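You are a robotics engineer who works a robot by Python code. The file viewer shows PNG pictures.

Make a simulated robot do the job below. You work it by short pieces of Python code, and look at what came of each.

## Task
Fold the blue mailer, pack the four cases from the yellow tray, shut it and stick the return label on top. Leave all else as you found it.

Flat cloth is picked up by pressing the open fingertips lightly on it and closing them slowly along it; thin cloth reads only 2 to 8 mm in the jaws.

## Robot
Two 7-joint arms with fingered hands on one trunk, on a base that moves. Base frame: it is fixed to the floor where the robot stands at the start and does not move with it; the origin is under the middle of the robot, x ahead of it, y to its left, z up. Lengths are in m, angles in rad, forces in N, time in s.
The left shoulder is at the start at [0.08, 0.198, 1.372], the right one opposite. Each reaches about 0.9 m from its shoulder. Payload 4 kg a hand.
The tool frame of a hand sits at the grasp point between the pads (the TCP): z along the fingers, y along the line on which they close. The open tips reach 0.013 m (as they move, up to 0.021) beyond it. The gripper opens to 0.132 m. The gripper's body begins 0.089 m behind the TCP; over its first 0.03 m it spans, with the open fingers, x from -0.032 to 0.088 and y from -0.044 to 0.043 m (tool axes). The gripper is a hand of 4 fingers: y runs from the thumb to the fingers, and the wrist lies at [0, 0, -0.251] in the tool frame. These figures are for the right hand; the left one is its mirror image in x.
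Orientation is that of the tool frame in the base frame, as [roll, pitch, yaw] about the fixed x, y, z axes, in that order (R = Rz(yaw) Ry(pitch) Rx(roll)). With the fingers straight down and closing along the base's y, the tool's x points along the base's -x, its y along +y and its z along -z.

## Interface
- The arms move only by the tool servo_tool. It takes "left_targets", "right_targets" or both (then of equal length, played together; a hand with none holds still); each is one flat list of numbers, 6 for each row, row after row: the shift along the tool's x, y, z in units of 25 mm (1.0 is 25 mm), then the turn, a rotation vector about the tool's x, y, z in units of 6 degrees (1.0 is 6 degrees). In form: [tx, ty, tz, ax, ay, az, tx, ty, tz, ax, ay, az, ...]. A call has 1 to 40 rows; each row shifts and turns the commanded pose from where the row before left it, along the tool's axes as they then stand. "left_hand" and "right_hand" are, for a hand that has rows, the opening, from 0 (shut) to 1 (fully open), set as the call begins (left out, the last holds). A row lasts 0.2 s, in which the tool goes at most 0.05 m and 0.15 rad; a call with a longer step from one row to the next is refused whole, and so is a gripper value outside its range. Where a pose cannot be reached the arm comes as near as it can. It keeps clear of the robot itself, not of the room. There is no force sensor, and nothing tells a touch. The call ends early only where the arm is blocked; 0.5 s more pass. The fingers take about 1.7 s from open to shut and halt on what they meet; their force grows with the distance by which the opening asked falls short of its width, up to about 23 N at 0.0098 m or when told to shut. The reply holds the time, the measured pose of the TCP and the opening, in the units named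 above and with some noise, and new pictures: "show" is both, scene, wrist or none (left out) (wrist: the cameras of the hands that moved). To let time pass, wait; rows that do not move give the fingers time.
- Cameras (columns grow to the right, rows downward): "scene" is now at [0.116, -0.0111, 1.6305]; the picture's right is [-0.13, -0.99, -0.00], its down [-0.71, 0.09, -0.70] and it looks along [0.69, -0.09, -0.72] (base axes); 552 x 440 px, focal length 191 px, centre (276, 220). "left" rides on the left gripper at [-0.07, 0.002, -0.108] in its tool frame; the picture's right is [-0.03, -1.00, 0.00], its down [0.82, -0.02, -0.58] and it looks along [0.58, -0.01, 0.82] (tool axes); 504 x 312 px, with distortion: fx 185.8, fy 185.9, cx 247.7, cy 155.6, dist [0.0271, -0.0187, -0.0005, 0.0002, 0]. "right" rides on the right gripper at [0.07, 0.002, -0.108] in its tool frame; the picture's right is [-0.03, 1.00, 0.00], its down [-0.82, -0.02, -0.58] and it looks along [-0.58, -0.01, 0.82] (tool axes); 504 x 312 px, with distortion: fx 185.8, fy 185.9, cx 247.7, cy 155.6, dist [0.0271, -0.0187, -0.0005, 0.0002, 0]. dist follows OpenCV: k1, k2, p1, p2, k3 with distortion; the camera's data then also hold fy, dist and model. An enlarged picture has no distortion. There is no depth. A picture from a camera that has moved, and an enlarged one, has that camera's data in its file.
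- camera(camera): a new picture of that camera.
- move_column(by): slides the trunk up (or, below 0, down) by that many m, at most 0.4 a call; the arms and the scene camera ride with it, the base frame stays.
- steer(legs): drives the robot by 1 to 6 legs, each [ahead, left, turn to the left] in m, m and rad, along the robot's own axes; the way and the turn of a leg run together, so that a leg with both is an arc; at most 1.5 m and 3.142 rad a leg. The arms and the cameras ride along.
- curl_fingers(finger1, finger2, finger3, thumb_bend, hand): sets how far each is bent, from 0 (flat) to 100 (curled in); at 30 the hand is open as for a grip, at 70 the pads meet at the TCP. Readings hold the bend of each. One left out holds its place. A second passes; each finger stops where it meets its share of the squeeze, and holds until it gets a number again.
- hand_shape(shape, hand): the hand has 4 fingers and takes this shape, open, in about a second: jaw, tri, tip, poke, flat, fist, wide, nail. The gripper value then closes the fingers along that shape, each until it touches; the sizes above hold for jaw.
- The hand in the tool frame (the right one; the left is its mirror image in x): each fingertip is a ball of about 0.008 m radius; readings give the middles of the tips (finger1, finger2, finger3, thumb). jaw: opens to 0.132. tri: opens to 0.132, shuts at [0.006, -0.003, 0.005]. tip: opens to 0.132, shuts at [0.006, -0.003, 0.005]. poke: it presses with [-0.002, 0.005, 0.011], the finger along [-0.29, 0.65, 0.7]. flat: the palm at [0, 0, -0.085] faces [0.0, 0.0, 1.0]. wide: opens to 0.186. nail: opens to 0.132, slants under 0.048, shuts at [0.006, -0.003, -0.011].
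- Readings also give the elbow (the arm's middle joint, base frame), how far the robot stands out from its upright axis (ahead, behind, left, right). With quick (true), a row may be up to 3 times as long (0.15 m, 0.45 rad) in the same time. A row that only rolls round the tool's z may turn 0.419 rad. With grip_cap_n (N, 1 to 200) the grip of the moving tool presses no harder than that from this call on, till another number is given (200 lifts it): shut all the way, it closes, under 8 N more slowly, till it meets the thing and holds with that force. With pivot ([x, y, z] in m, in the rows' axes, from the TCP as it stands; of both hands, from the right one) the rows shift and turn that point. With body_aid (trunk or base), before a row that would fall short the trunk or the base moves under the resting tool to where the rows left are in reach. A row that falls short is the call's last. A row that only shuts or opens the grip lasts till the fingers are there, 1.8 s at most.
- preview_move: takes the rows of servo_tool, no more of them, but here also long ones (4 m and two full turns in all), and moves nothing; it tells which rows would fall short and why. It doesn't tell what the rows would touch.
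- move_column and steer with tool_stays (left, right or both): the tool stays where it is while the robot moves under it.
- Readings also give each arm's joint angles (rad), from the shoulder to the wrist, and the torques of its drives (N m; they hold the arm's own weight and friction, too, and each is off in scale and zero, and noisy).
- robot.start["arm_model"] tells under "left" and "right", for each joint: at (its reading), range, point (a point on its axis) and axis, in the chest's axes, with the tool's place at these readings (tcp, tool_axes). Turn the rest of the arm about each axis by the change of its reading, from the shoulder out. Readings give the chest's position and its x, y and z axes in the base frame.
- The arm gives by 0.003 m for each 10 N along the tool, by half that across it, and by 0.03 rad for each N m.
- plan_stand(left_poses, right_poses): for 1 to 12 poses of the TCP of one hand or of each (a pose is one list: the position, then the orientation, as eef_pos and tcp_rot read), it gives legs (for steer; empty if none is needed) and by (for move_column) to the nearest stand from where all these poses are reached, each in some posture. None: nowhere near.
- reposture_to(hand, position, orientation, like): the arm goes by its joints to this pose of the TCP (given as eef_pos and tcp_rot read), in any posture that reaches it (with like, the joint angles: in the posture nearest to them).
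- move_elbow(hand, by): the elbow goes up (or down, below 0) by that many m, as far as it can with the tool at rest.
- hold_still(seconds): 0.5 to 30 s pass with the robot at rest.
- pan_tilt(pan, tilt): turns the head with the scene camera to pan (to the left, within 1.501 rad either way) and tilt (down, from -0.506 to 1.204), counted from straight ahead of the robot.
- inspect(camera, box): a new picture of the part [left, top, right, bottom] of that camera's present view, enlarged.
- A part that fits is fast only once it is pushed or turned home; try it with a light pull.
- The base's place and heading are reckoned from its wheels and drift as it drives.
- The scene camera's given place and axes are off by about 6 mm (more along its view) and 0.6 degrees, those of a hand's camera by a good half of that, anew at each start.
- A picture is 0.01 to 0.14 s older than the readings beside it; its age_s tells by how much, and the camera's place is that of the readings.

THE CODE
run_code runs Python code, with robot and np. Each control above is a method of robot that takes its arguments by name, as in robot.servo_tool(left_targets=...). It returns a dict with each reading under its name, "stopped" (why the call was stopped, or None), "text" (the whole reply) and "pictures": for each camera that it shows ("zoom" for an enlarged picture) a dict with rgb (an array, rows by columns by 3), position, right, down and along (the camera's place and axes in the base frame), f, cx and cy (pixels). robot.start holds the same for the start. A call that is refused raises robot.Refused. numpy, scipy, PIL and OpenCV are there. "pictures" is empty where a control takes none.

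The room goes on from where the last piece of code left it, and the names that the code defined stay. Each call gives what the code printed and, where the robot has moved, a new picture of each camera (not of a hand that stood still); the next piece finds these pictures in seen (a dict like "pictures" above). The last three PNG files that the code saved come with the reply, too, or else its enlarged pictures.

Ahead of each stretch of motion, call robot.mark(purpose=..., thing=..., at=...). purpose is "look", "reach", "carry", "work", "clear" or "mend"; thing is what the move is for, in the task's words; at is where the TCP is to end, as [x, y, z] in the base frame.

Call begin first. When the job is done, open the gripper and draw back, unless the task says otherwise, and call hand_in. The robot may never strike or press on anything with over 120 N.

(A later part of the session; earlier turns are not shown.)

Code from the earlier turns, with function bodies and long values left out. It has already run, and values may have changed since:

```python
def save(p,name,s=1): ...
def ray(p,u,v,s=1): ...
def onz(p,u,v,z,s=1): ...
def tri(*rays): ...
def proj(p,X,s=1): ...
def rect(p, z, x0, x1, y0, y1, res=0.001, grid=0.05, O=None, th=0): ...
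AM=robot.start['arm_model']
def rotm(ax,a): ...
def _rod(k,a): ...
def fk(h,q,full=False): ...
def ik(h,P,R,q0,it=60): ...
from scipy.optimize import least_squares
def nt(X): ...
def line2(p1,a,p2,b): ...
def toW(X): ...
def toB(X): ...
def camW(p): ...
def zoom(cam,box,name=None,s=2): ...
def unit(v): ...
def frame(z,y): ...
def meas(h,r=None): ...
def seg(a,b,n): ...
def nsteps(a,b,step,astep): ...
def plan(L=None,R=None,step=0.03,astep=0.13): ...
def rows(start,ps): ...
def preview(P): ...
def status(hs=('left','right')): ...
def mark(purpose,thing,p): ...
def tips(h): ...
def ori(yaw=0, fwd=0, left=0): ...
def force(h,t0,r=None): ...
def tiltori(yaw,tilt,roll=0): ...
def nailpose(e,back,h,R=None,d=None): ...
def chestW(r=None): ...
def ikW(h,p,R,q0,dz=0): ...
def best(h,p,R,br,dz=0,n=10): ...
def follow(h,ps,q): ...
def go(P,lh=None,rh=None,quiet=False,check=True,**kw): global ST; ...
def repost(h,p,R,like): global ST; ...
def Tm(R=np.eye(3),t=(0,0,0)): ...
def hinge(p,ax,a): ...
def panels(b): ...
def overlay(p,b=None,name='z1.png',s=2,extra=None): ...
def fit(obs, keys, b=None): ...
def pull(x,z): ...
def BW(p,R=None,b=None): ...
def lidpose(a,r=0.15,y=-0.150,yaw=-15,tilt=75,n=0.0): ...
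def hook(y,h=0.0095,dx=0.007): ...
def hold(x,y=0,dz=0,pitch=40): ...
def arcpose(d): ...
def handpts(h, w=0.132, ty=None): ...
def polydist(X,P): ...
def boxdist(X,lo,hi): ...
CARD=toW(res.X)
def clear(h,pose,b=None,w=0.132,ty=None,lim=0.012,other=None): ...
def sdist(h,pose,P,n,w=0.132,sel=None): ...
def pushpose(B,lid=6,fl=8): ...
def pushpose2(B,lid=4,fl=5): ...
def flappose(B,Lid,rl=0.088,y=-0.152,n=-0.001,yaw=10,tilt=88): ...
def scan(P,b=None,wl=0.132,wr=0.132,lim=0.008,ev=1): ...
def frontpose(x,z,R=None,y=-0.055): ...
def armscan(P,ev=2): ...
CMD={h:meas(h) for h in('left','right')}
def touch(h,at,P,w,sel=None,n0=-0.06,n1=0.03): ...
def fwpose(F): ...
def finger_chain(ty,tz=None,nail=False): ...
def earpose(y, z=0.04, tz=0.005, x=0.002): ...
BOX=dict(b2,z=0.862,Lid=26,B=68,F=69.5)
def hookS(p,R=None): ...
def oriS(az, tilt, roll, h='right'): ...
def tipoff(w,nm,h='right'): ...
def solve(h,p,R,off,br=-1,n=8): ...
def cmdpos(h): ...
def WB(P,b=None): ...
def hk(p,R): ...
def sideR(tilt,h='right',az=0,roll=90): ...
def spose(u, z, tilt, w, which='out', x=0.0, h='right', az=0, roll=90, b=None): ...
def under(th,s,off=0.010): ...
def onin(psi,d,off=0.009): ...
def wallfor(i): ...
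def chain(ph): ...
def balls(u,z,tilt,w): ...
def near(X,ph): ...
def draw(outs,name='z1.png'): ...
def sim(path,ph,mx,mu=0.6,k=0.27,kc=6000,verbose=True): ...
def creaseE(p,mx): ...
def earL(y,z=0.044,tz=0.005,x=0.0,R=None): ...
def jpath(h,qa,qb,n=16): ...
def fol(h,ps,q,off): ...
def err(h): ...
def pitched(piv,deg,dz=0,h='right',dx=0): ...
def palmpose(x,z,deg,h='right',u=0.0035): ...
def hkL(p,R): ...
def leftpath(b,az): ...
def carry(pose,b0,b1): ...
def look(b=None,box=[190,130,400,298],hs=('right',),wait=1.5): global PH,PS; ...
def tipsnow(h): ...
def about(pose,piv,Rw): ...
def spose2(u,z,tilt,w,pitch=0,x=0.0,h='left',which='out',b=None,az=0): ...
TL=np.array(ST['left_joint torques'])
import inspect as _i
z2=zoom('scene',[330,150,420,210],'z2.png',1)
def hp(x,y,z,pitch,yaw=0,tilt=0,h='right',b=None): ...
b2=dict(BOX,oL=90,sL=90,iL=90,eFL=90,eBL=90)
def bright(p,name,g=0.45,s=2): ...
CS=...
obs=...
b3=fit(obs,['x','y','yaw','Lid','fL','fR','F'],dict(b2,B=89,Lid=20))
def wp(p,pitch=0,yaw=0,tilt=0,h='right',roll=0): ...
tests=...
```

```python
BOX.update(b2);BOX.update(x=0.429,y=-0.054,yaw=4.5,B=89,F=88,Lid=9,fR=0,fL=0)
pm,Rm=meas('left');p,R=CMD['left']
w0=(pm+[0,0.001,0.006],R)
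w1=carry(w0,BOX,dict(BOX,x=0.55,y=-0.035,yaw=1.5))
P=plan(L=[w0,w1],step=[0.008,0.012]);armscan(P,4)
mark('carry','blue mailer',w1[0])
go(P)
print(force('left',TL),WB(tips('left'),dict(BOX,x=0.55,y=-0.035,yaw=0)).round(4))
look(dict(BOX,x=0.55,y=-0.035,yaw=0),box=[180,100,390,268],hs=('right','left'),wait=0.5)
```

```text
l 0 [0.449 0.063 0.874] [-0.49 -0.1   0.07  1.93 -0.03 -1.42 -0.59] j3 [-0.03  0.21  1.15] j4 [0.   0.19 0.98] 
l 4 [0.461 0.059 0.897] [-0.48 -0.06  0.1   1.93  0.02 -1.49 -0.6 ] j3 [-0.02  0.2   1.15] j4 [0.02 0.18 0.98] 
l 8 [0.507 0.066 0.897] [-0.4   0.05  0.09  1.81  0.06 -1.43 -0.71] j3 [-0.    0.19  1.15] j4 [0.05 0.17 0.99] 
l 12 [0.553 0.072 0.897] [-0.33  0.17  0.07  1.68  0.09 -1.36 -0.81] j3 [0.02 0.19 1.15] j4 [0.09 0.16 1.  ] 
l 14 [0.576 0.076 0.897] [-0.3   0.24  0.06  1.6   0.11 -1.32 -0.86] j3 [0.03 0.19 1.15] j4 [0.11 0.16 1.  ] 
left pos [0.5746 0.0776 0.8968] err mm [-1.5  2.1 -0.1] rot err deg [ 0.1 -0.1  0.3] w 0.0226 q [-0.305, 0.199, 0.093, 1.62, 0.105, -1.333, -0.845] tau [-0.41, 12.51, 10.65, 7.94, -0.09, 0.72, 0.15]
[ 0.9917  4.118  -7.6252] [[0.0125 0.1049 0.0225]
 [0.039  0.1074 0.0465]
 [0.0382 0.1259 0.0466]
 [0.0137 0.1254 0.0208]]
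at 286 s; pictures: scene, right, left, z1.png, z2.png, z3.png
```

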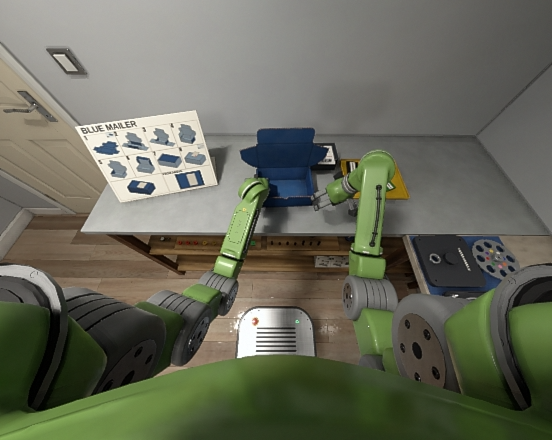

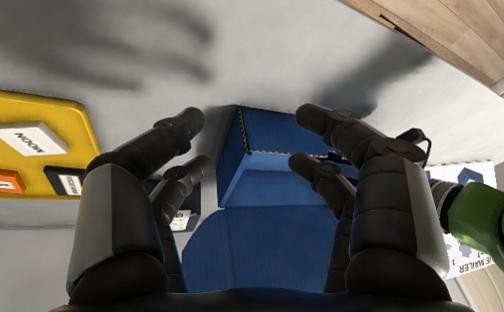

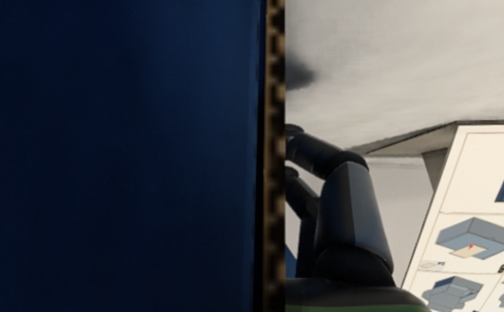

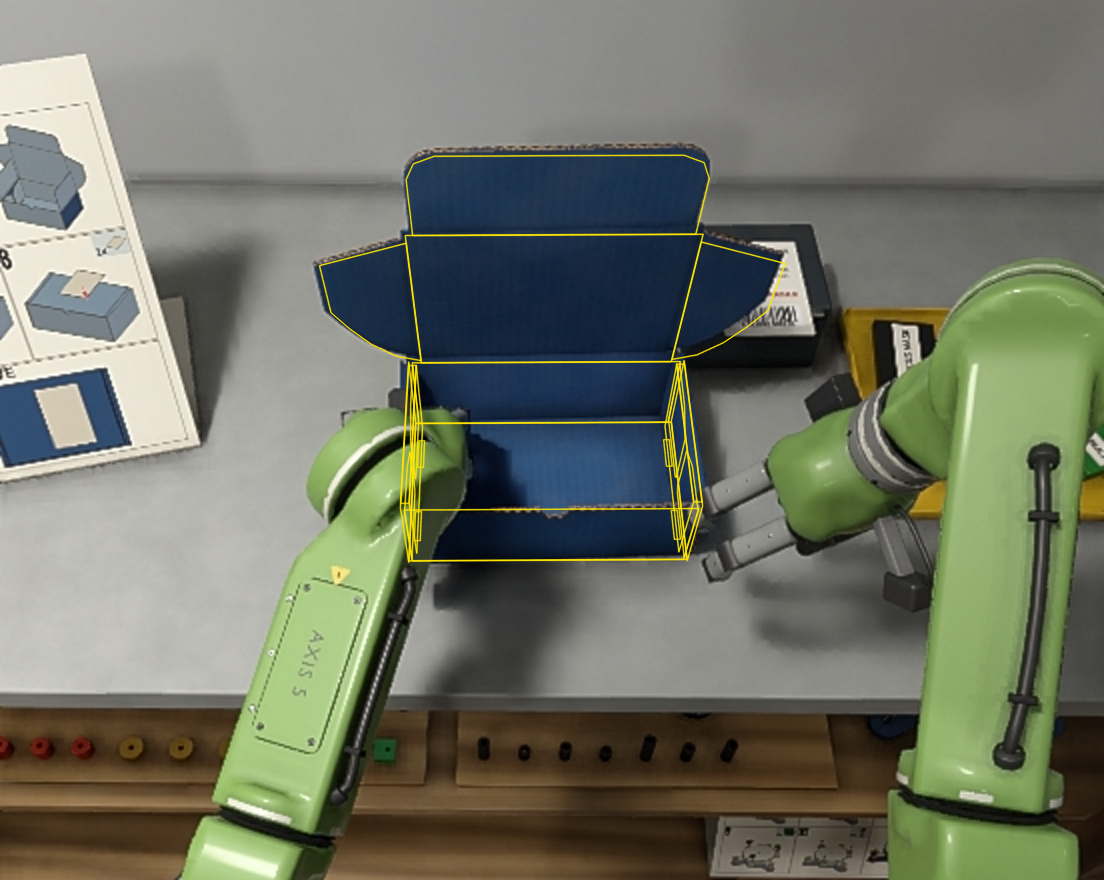

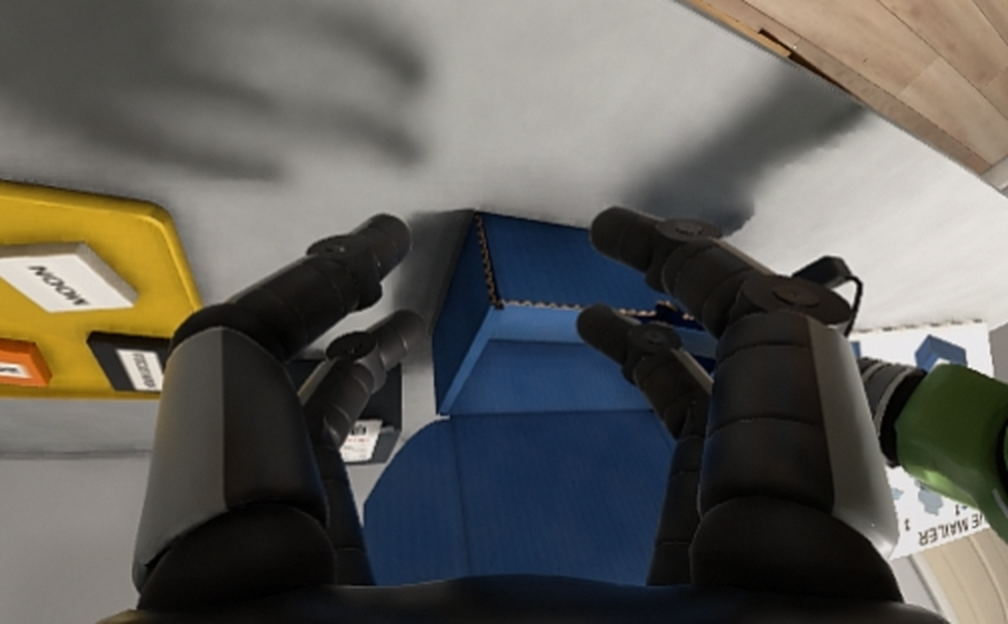

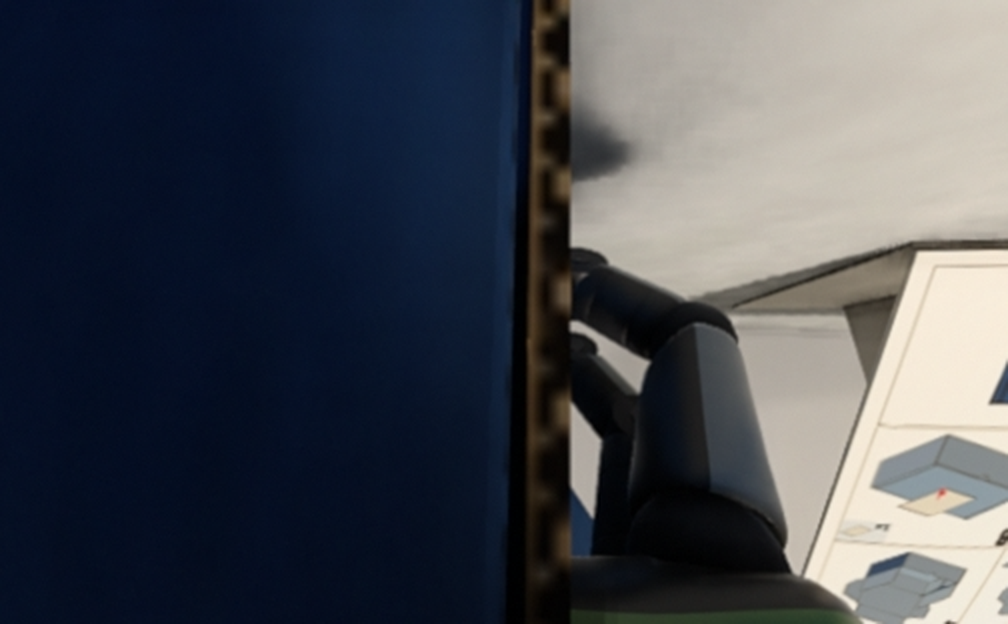

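```python
BOX.update(x=0.551,y=-0.035,yaw=0.3,Lid=7)
p,R=CMD['left'];w0=(p+[0,0,-0.004],R);w1=(p+[-0.004,0.0,0.055],R)
mark('clear','left side wall of the blue mailer',w1[0])
go({'left':[w0,w0]},check=False,quiet=True)
go({'left':[w0]*3+seg(w0,w1,5)},lh=0.33,check=False)
look(BOX,box=[180,100,390,268],hs=('left',),wait=1.0)
```

```text
left pos [0.5715 0.0749 0.9524] err mm [-0.6 -0.7  0.5] rot err deg [-0.2 -0.1  0.2] w 0.0608 q [-0.312, 0.197, 0.182, 1.691, 0.188, -1.529, -0.808] tau [-1.01, 13.03, 10.12, 6.7, -0.21, 0.42, 0.18]
at 290 s; pictures: scene, left, z1.png, z2.png
```

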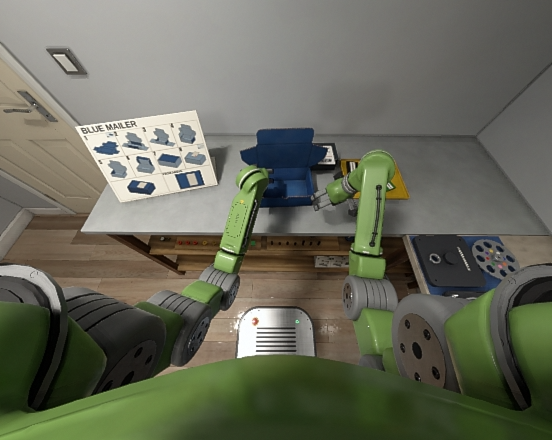

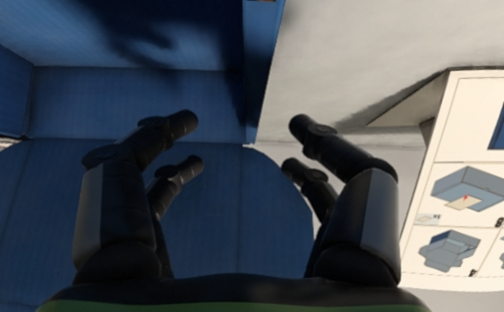

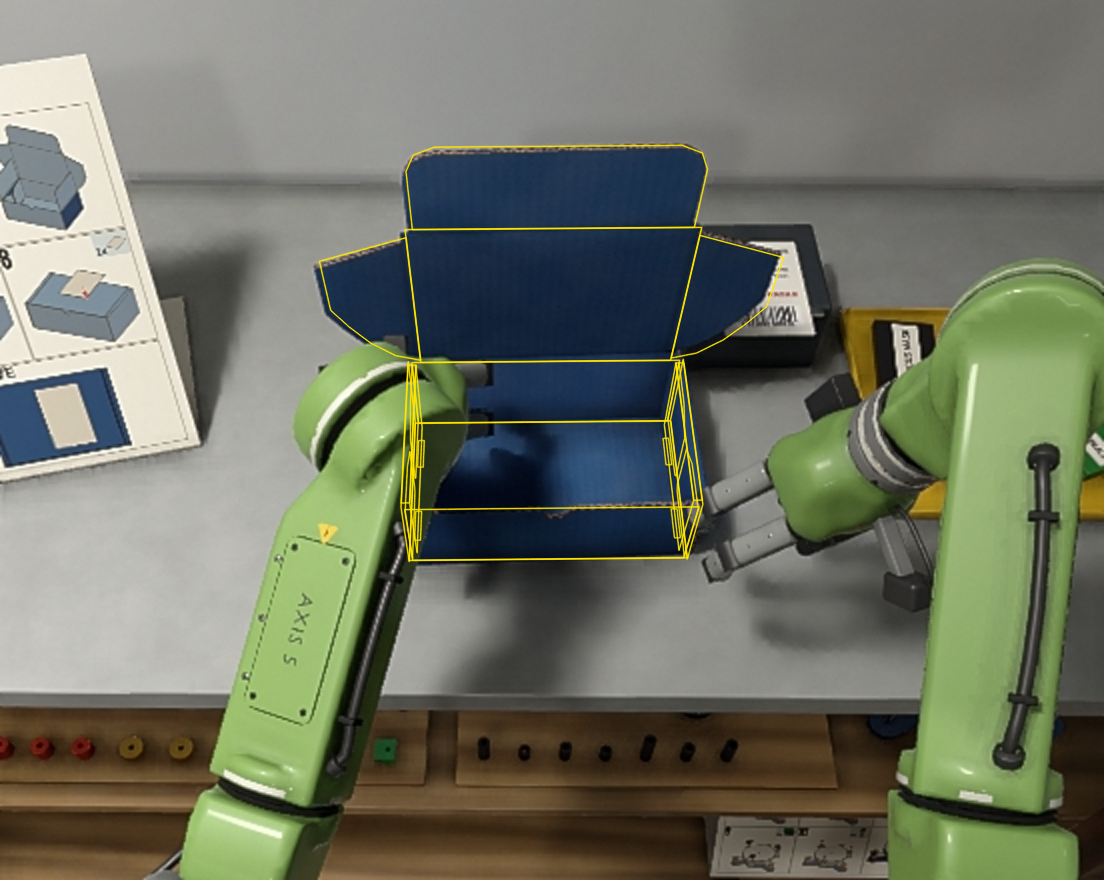

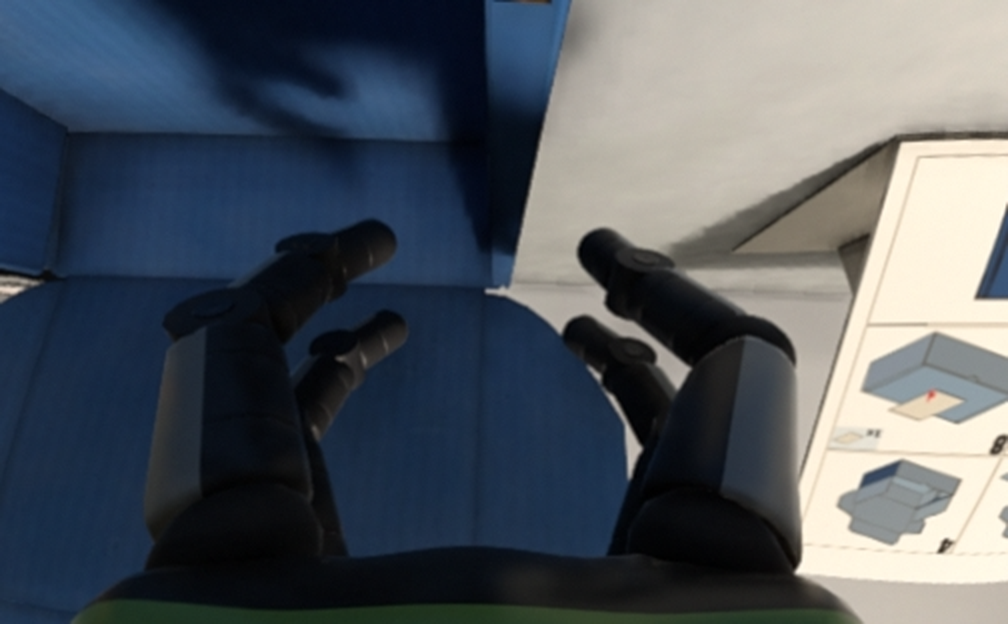

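```python
PF=PH['left']
w1=hp(0.0,0.125,0.115,42,-5,-3,'left');w2=hp(-0.02,0.175,0.14,30,-20,-15,'left')
P=plan(L=[w1,w2],step=0.025);scan(P,wl=0.06,wr=0.056);armscan(P,3)
print(solve('left',*w2,np.array([0.111,-0.12,0])))
mark('clear','blue mailer',w2[0])
go(P)
mark('reach','black case in the yellow tray',meas('right')[0]+[0.111,-0.12,0])
c0=chestW();pl=meas('left')[0]
ST=robot.steer(legs=[[0.112,-0.119,0.0]],tool_stays='left')
print(ST['stopped'],ST['text'][:200],chestW()-c0,ST['robot x, y, heading'],ST['chest axes'],meas('left')[0]-pl)
for h in('left','right'): CMD[h]=(cmdpos(h),meas(h)[1])
status()
look(BOX,box=[150,120,400,320],hs=('right','left'),wait=0.5)
```

```text
l 0 [0.561 0.083 0.964] [-0.27  0.18  0.22  1.73  0.34 -1.64 -0.86] j3 [0.02 0.19 1.15] j4 [0.12 0.17 1.01] 
l 3 [0.54  0.115 0.99 ] [-0.06  0.2   0.33  1.72  0.88 -2.02 -0.92] j3 [0.03 0.2  1.15] j4 [0.14 0.19 1.03] 
l 5 [0.53  0.14  1.002] [ 0.08  0.27  0.4   1.58  1.27 -2.29 -0.88] j3 [0.04 0.21 1.16] j4 [0.17 0.22 1.05] 
(0.3368428562438983, array([ 0.44  , -0.4442,  1.3212,  1.2337,  1.4157, -2.3246, -1.2005]), array([-0.0715,  0.1712,  1.1655]))
left pos [0.5302 0.1411 1.0025] err mm [0.1 1.2 0.5] rot err deg [ 0.1 -0.  -0. ] w 0.061 q [0.084, 0.26, 0.428, 1.571, 1.272, -2.295, -0.883] tau [-0.4, 13.39, 10.77, 5.9, 0.47, 0.43, 0.16]
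None time: 295.2
left_eef_pos: [0.8001, 0.0772, 1.0025]
left_tcp_rot: [2.846, -0.506, -0.035]
left_grip_width: 0.061
left_shape: wide
left_bend: [51.0, 51.0, 52.0, 51.0]
left_fingertips: [[-0.0178, 0.0391, [ 0.112  -0.1209 -0.0042] [0.34, -0.2571, 0.15] [[0.9883, 0.1527, -0.0015], [-0.1527, 0.9883, -0.0004], [0.0015, 0.0006, 1.0]] [ 0.004 -0.001  0.   ]
left pos [0.5342 0.1401 1.0025] err mm [0.5 0.1 0. ] rot err deg [0. 0. 0.] w 0.061 q [0.447, -0.087, 0.705, 1.707, 1.749, -2.7, -0.787] tau [-0.74, 10.27, 9.72, 5.25, 0.41, 0.52, 0.07]
right pos [ 0.538  -0.2947  0.9767] err mm [-0.2 -0.5  0.6] rot err deg [0. 0. 0.] w 0.0555 q [0.115, -0.403, 1.29, 1.239, 1.185, -2.365, -1.049] tau [0.17, 12.1, 9.0, 5.81, 0.04, 0.43, -0.06]
at 295 s; pictures: scene, right, left, z1.png, z2.png, z3.png
```

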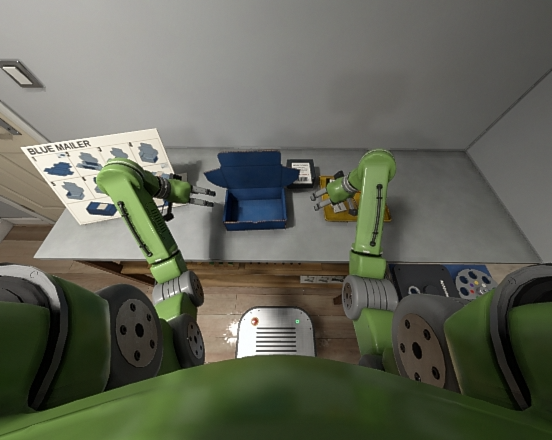

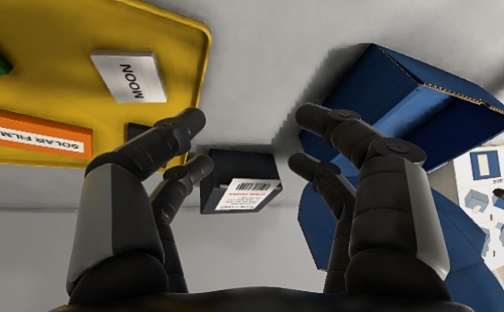

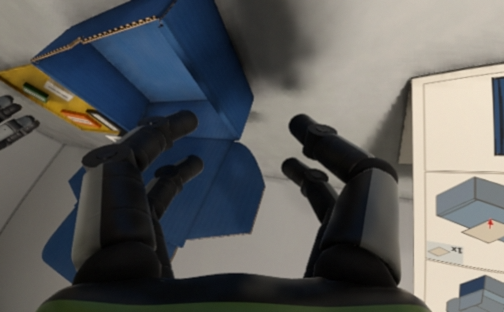

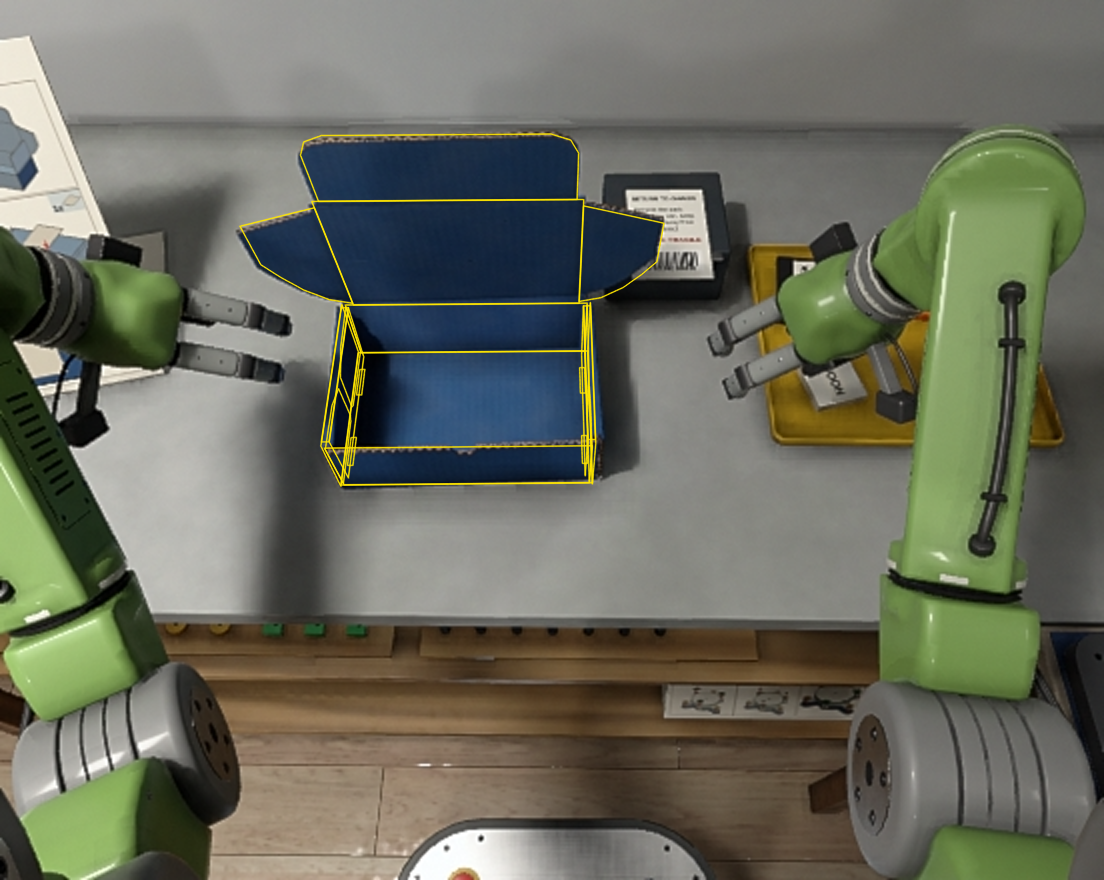

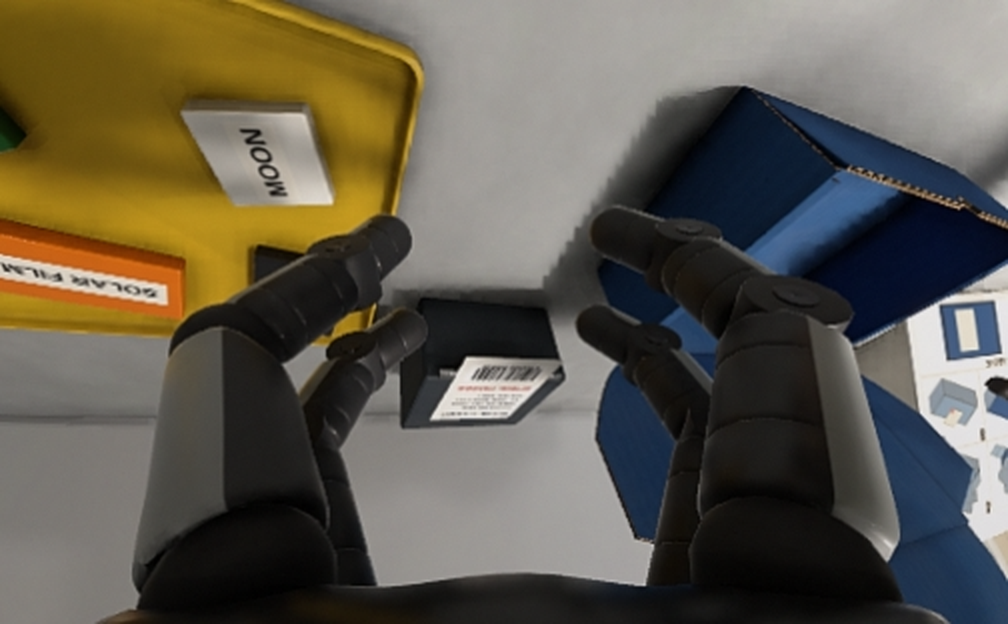

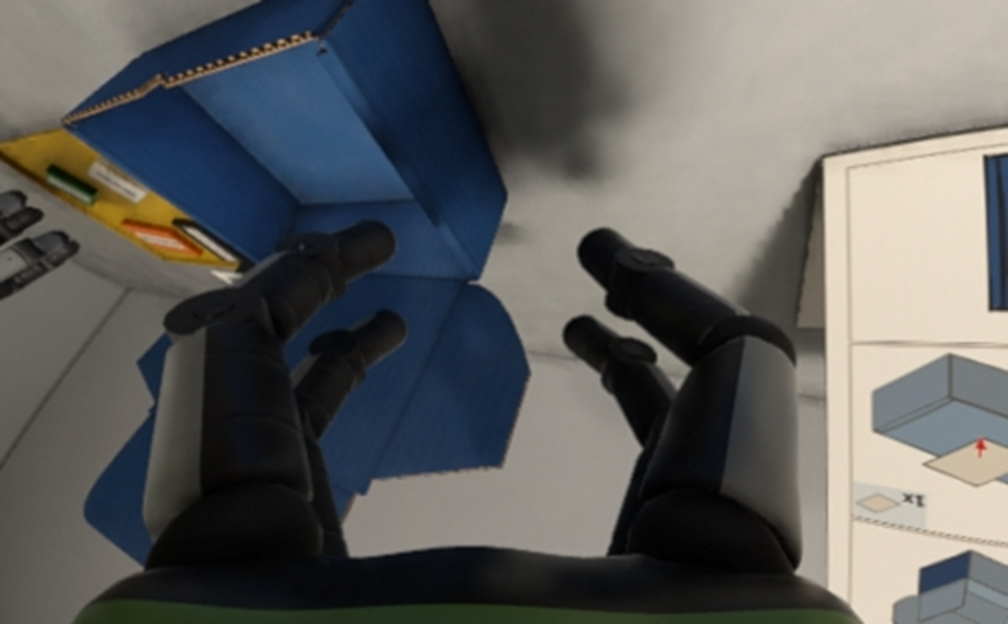

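```python
PS0,PR0,PL0=PS,PH['right'],PH['left']
za=zoom('scene',[215,185,270,229]);bright(za,'z1.png',0.5)
zb=zoom('left',[55,30,165,110]);bright(zb,'z2.png',0.6)
LBR=zoom('right',[190,140,295,220],'z3.png')
LBS=zoom('scene',[280,150,325,186])
CR=zoom('right',[0,30,200,180])
```

```text
at 295 s; pictures: z1.png, z2.png, z3.png
```

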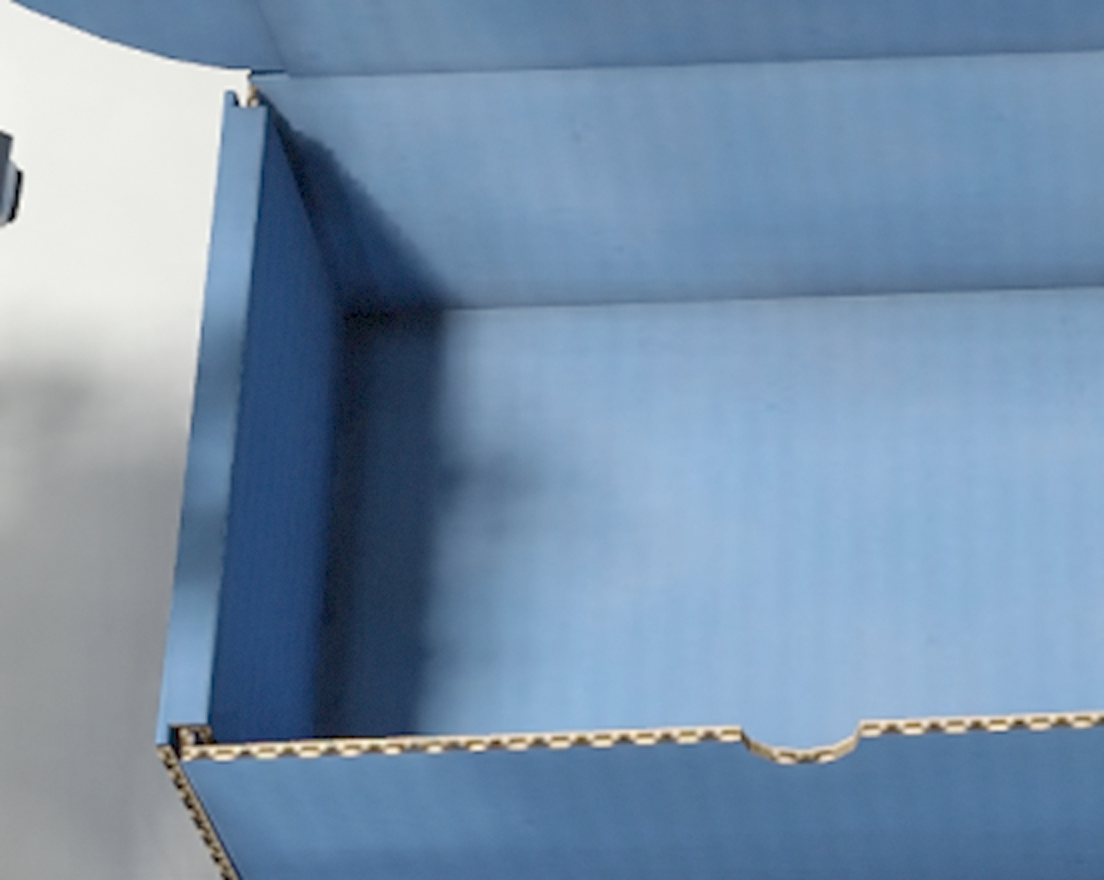

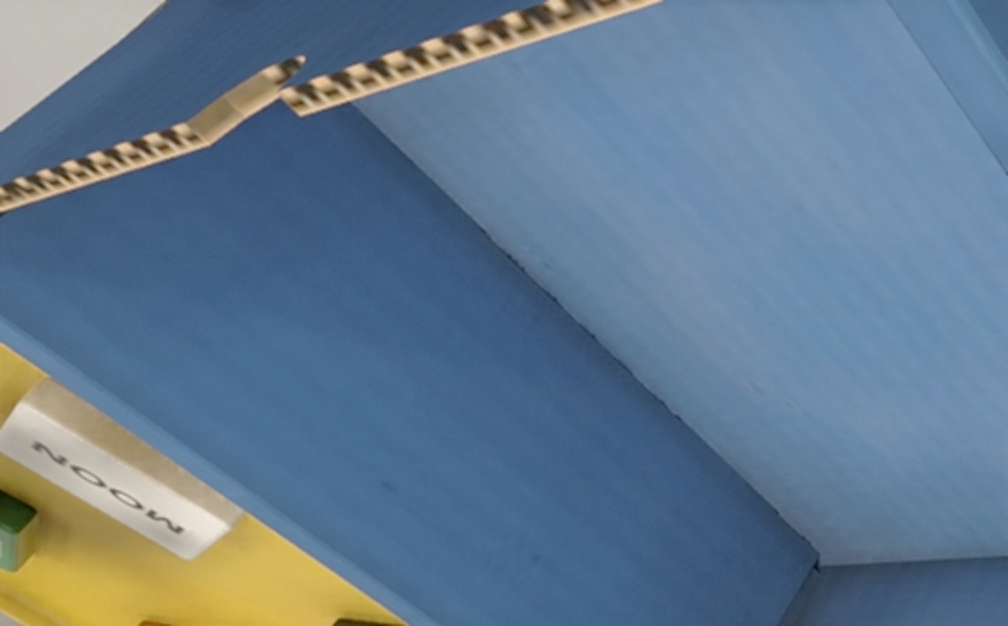

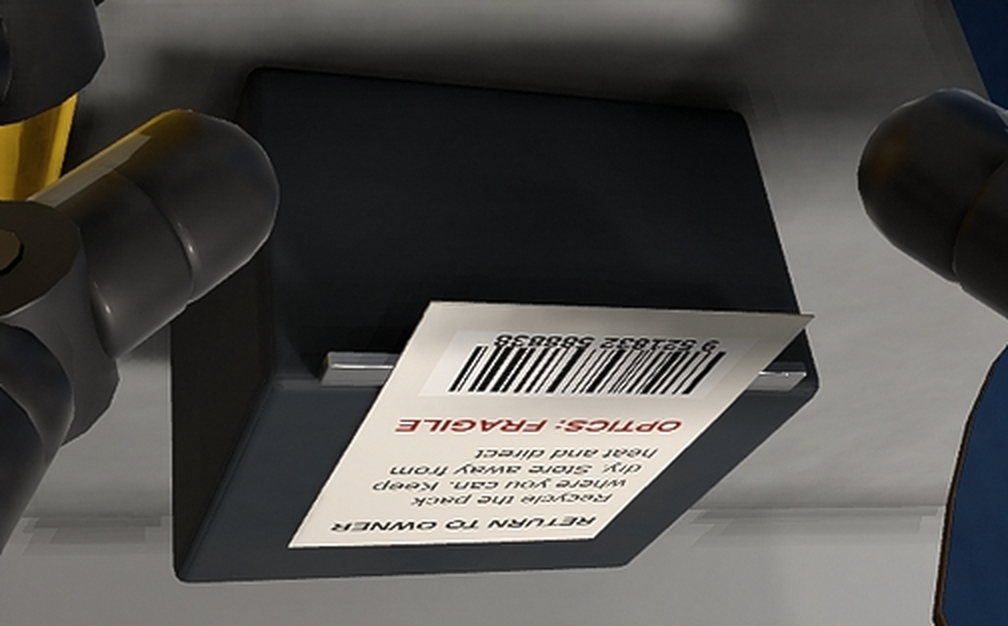

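```python
def tr(*o):
    A=np.zeros((3,3));b=np.zeros(3);L=[]
    for p,u,v,s in o:
        c,d=ray(p,u,v,s);d=d/np.linalg.norm(d);M=np.eye(3)-np.outer(d,d);A+=M;b+=M@c;L.append((M,c))
    X=np.linalg.solve(A,b);return X.round(4),round(1000*max(np.linalg.norm(M@(X-c)) for M,c in L),1)
for a,b_ in [((229,273),(181,112)),((168,287),(309,113)),((135,238),(333,204)),((194,224),(234,205)),((221,168),(185,266)),((218,119),(181,318)),((177,188),(255,257))]:
    print(tr((z2,*a,1),(PR0,*b_,2)),onz(PR0,*b_,0.877,2).round(4))
save(CR,'z1.png',2);save(LBS,'z2.png',2)
```

```text
(array([ 0.5522, -0.4076,  0.8894]), np.float64(0.6)) [ 0.5609 -0.4124  0.877 ]
(array([ 0.5417, -0.3625,  0.8859]), np.float64(0.2)) [ 0.5466 -0.3637  0.877 ]
(array([ 0.5955, -0.3526,  0.8767]), np.float64(0.6)) [ 0.5944 -0.3526  0.877 ]
(array([ 0.608 , -0.3997,  0.8776]), np.float64(0.8)) [ 0.6075 -0.3997  0.877 ]
(array([ 0.6684, -0.4351,  0.8738]), np.float64(1.8)) [ 0.6624 -0.4317  0.877 ]
(array([ 0.7224, -0.4467,  0.8755]), np.float64(0.1)) [ 0.7201 -0.4459  0.877 ]
(array([ 0.6425, -0.3933,  0.8806]), np.float64(0.3)) [ 0.6462 -0.3942  0.877 ]
at 295 s; pictures: z1.png, z2.png
```

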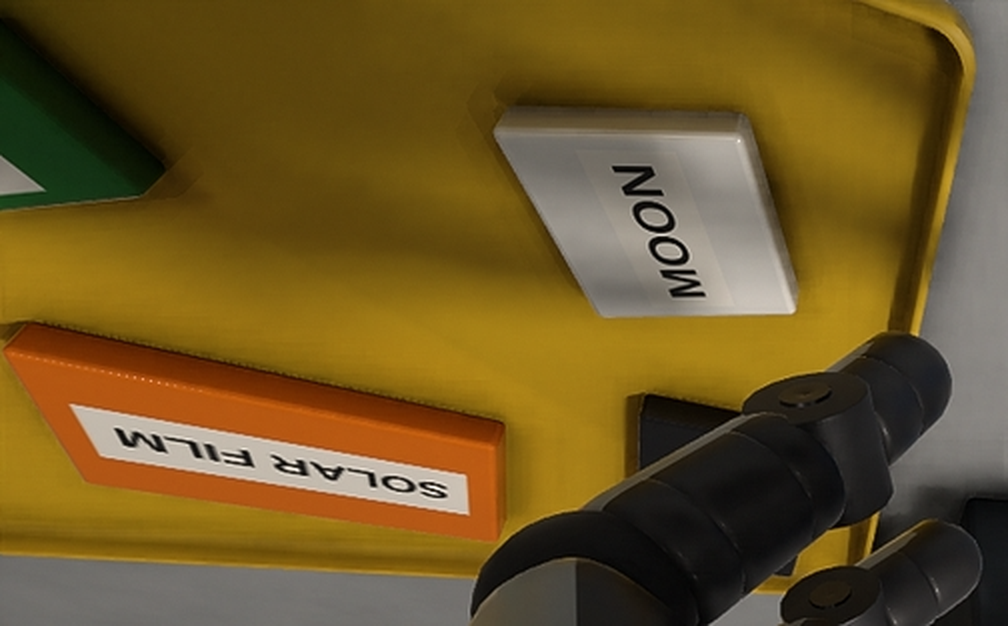

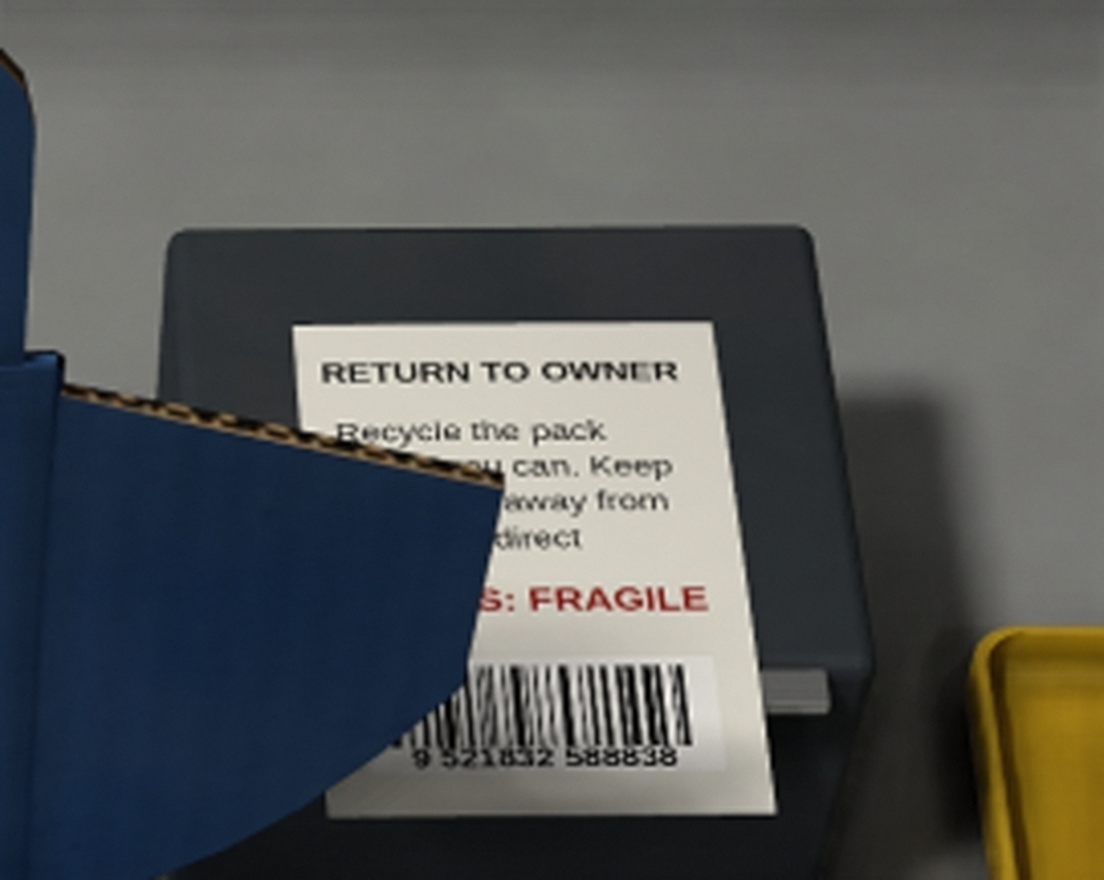

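```python
print([onz(LBS,u,v,0.924,2).round(4) for u,v in[(812,228),(873,668),(170,232)]])
print([onz(LBS,u,v,0.874,2).round(4) for u,v in[(972,660),(985,870)]])
w=wp((0.68,-0.378,0.945),3,-6)
P=plan(R=[wp((0.62,-0.36,0.975),10,3,2),w],step=0.03);scan(P,wl=0.06,wr=0.078);armscan(P,3)
mark('reach','black case',(0.692,-0.372,0.872))
go(P,rh=0.42)
look(None,box=[300,150,420,246],hs=('right',),wait=0.5)
CR=zoom('right',[150,20,360,170],'z3.png')
```

```text
[array([ 0.8088, -0.292 ,  0.924 ]), array([ 0.699 , -0.2917,  0.924 ]), array([ 0.8083, -0.1704,  0.924 ])]
[array([ 0.7463, -0.3248,  0.874 ]), array([ 0.6946, -0.3212,  0.874 ])]
r 0 [ 0.559 -0.311  0.976] [ 0.12 -0.29  1.27  1.13  1.13 -2.37 -0.99] j3 [ 0.06 -0.31  1.15] j4 [ 0.22 -0.33  1.09] 
r 3 [ 0.62  -0.36   0.975] [ 0.12  0.08  1.12  0.81  0.95 -2.36 -0.84] j3 [ 0.12 -0.32  1.15] j4 [ 0.29 -0.34  1.12] 
r 6 [ 0.68  -0.378  0.945] [ 0.11  0.55  0.74  0.52  0.77 -2.19 -0.81] j3 [ 0.19 -0.32  1.17] j4 [ 0.36 -0.34  1.16] 
right pos [ 0.6798 -0.3766  0.9471] err mm [-0.2  1.4  2.1] rot err deg [ 0.  -0.1  0.1] w 0.0774 q [0.106, 0.532, 0.773, 0.511, 0.778, -2.197, -0.803] tau [-0.87, 24.58, 10.48, 6.52, -0.12, 0.2, -0.17]
at 297 s; pictures: scene, right, z1.png, z2.png, z3.png
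```

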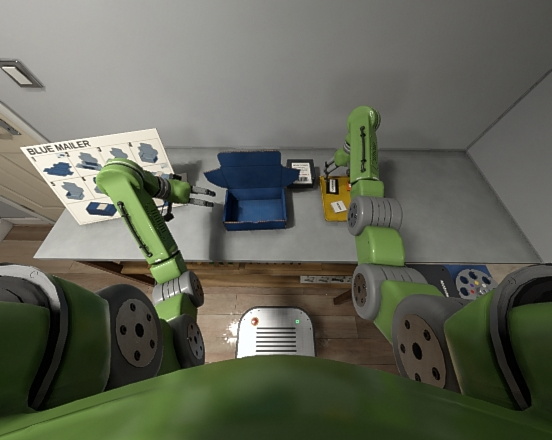

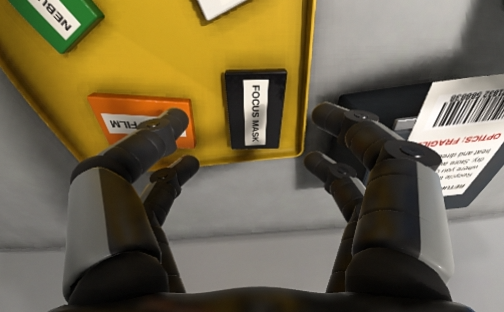

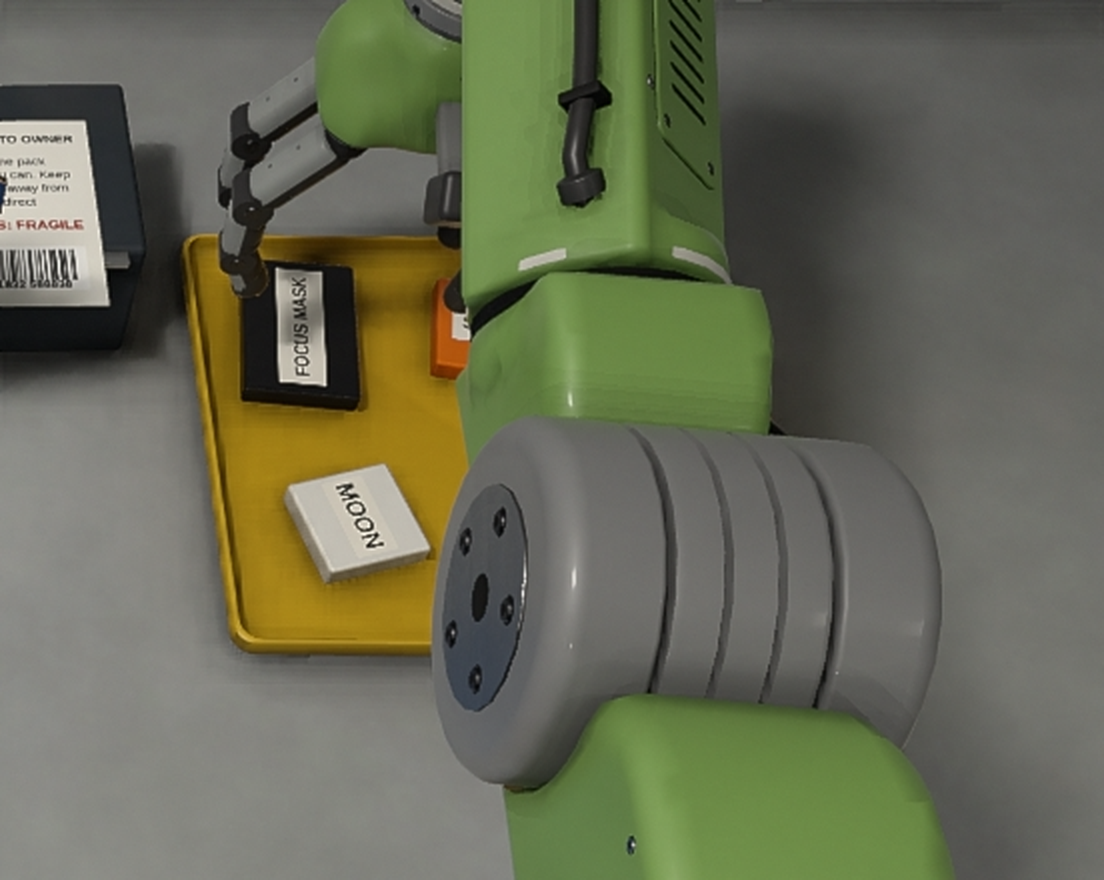

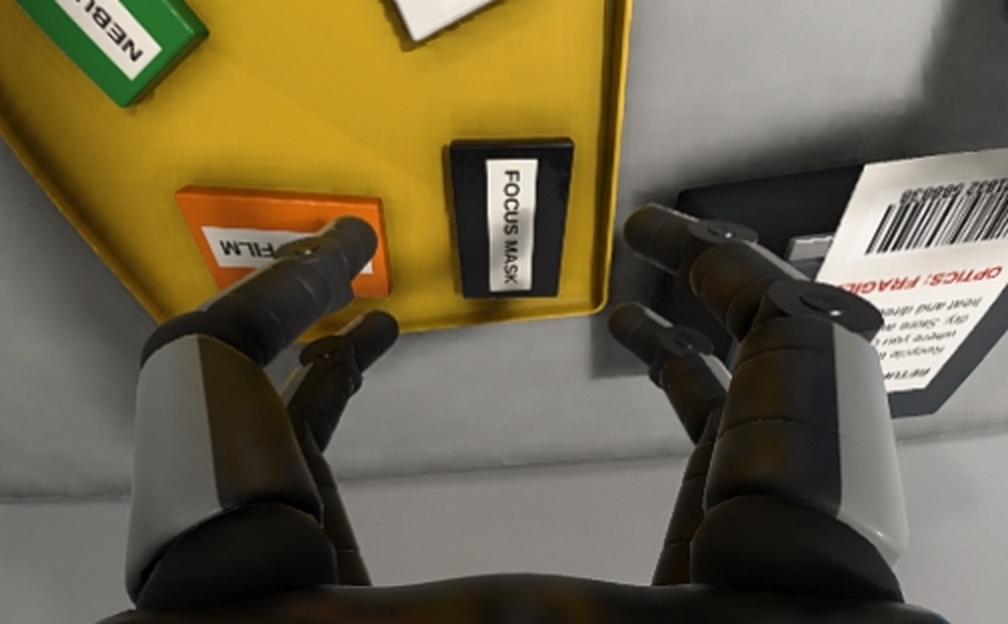

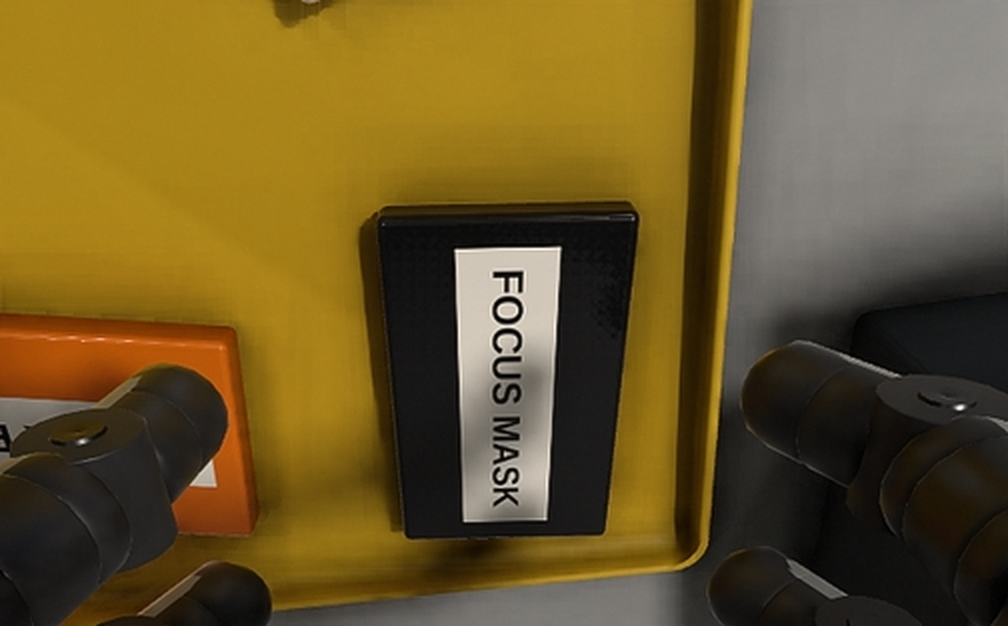

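```python
PR1=PH['right'];PS1=PS
for a,b_ in [((242,390),(639,216)),((360,397),(377,219)),((352,266),(404,539)),((316+0,386+0),(455,248))][:3]:
    print(tr((PS,*a,2),(CR,*b_,2)))
def rect(p,uv,z,s=2):
    Q=np.array([onz(p,u,v,z,s) for u,v in uv]);e1=(Q[1]-Q[0]+Q[2]-Q[3])/2;e2=(Q[0]-Q[3]+Q[1]-Q[2])/2
    print('c',Q.mean(0).round(4),'e1',np.linalg.norm(e1).round(4),np.degrees(np.arctan2(e1[1],e1[0])).round(1),'e2',np.linalg.norm(e2).round(4),np.degrees(np.arctan2(e2[1],e2[0])).round(1));return Q
print(rect(CR,[(606,535),(403,539),(376,217),(640,214)],0.876).round(4))
print('rim top',[onz(CR,u,v,0.874,2).round(4) for u,v in[(722,216),(706,450),(735,216)]],'rim foot',[onz(CR,u,v,0.864,2).round(4) for u,v in[(689,216),(678,450)]])
print('orange');print(rect(PR1,[(388,296),(222,292),(176,193),(383,204)],0.876).round(4))
print('green',[onz(PR1,u,v,0.876,2).round(4) for u,v in[(123,107),(197,35)]])
print('white');print(rect(PS,[(285,487),(386,464),(430,545),(328,569)],0.877).round(4))
```

```text
(array([ 0.6514, -0.3398,  0.8804]), np.float64(1.5))
(array([ 0.6445, -0.3937,  0.883 ]), np.float64(2.1))
(array([ 0.7142, -0.399 ,  0.8971]), np.float64(1.1))
c [ 0.6917 -0.3703  0.876 ] e1 0.0559 -96.5 e2 0.0839 -6.6
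[[ 0.7364 -0.3471  0.876 ]
 [ 0.7304 -0.403   0.876 ]
 [ 0.6467 -0.393   0.876 ]
 [ 0.6534 -0.3378  0.876 ]]
rim top [array([ 0.6566, -0.3202,  0.874 ]), array([ 0.714 , -0.3205,  0.874 ]), array([ 0.657 , -0.3174,  0.874 ])] rim foot [array([ 0.6586, -0.3249,  0.864 ]), array([ 0.7192, -0.3255,  0.864 ])]
orange
c [ 0.6874 -0.4845  0.876 ] e1 0.0951 -99.9 e2 0.0565 -13.5
[[ 0.7224 -0.445   0.876 ]
 [ 0.7074 -0.5372  0.876 ]
 [ 0.6511 -0.5256  0.876 ]
 [ 0.6688 -0.4303  0.876 ]]
green [array([ 0.6143, -0.5242,  0.876 ]), array([ 0.5962, -0.4787,  0.876 ])]
white
c [ 0.5796 -0.3853  0.877 ] e1 0.0508 -75.4 e2 0.047 15.5
[[ 0.5958 -0.3543  0.877 ]
 [ 0.6087 -0.4038  0.877 ]
 [ 0.5633 -0.416   0.877 ]
 [ 0.5506 -0.3672  0.877 ]]
at 297 s; pictures: none, as the robot has not moved
```

```python
g=wp((0.694,-0.3725,0.8775),0,-6.6);a=(g[0]+[0,0,0.03],g[1])
P=plan(R=[a,g],step=[0.012,0.008])
mark('reach','black case',g[0])
TR=np.array(ST['right_joint torques'])
go(P,rh=0.064/0.186,grip_cap_n=10)
print(tips('right').round(4),force('right',TR))
look(None,box=[300,150,420,246],hs=('right',),wait=0.2)
```

```text
right pos [ 0.6951 -0.3733  0.8785] err mm [ 1.1 -0.8  1. ] rot err deg [-0.2 -0.2 -0.2] w 0.0634 q [0.098, 0.754, 0.435, 0.389, 0.618, -1.916, -0.932] tau [-0.88, 24.47, 9.15, 5.65, 0.11, 0.21, -0.09]
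[[ 0.6822 -0.3325  0.874 ]
 [ 0.719  -0.336   0.8737]
 [ 0.7087 -0.4147  0.8737]
 [ 0.6722 -0.4114  0.8737]] [ 0.4226 -0.8399  1.0696]
at 299 s; pictures: scene, right, z1.png, z2.png
```

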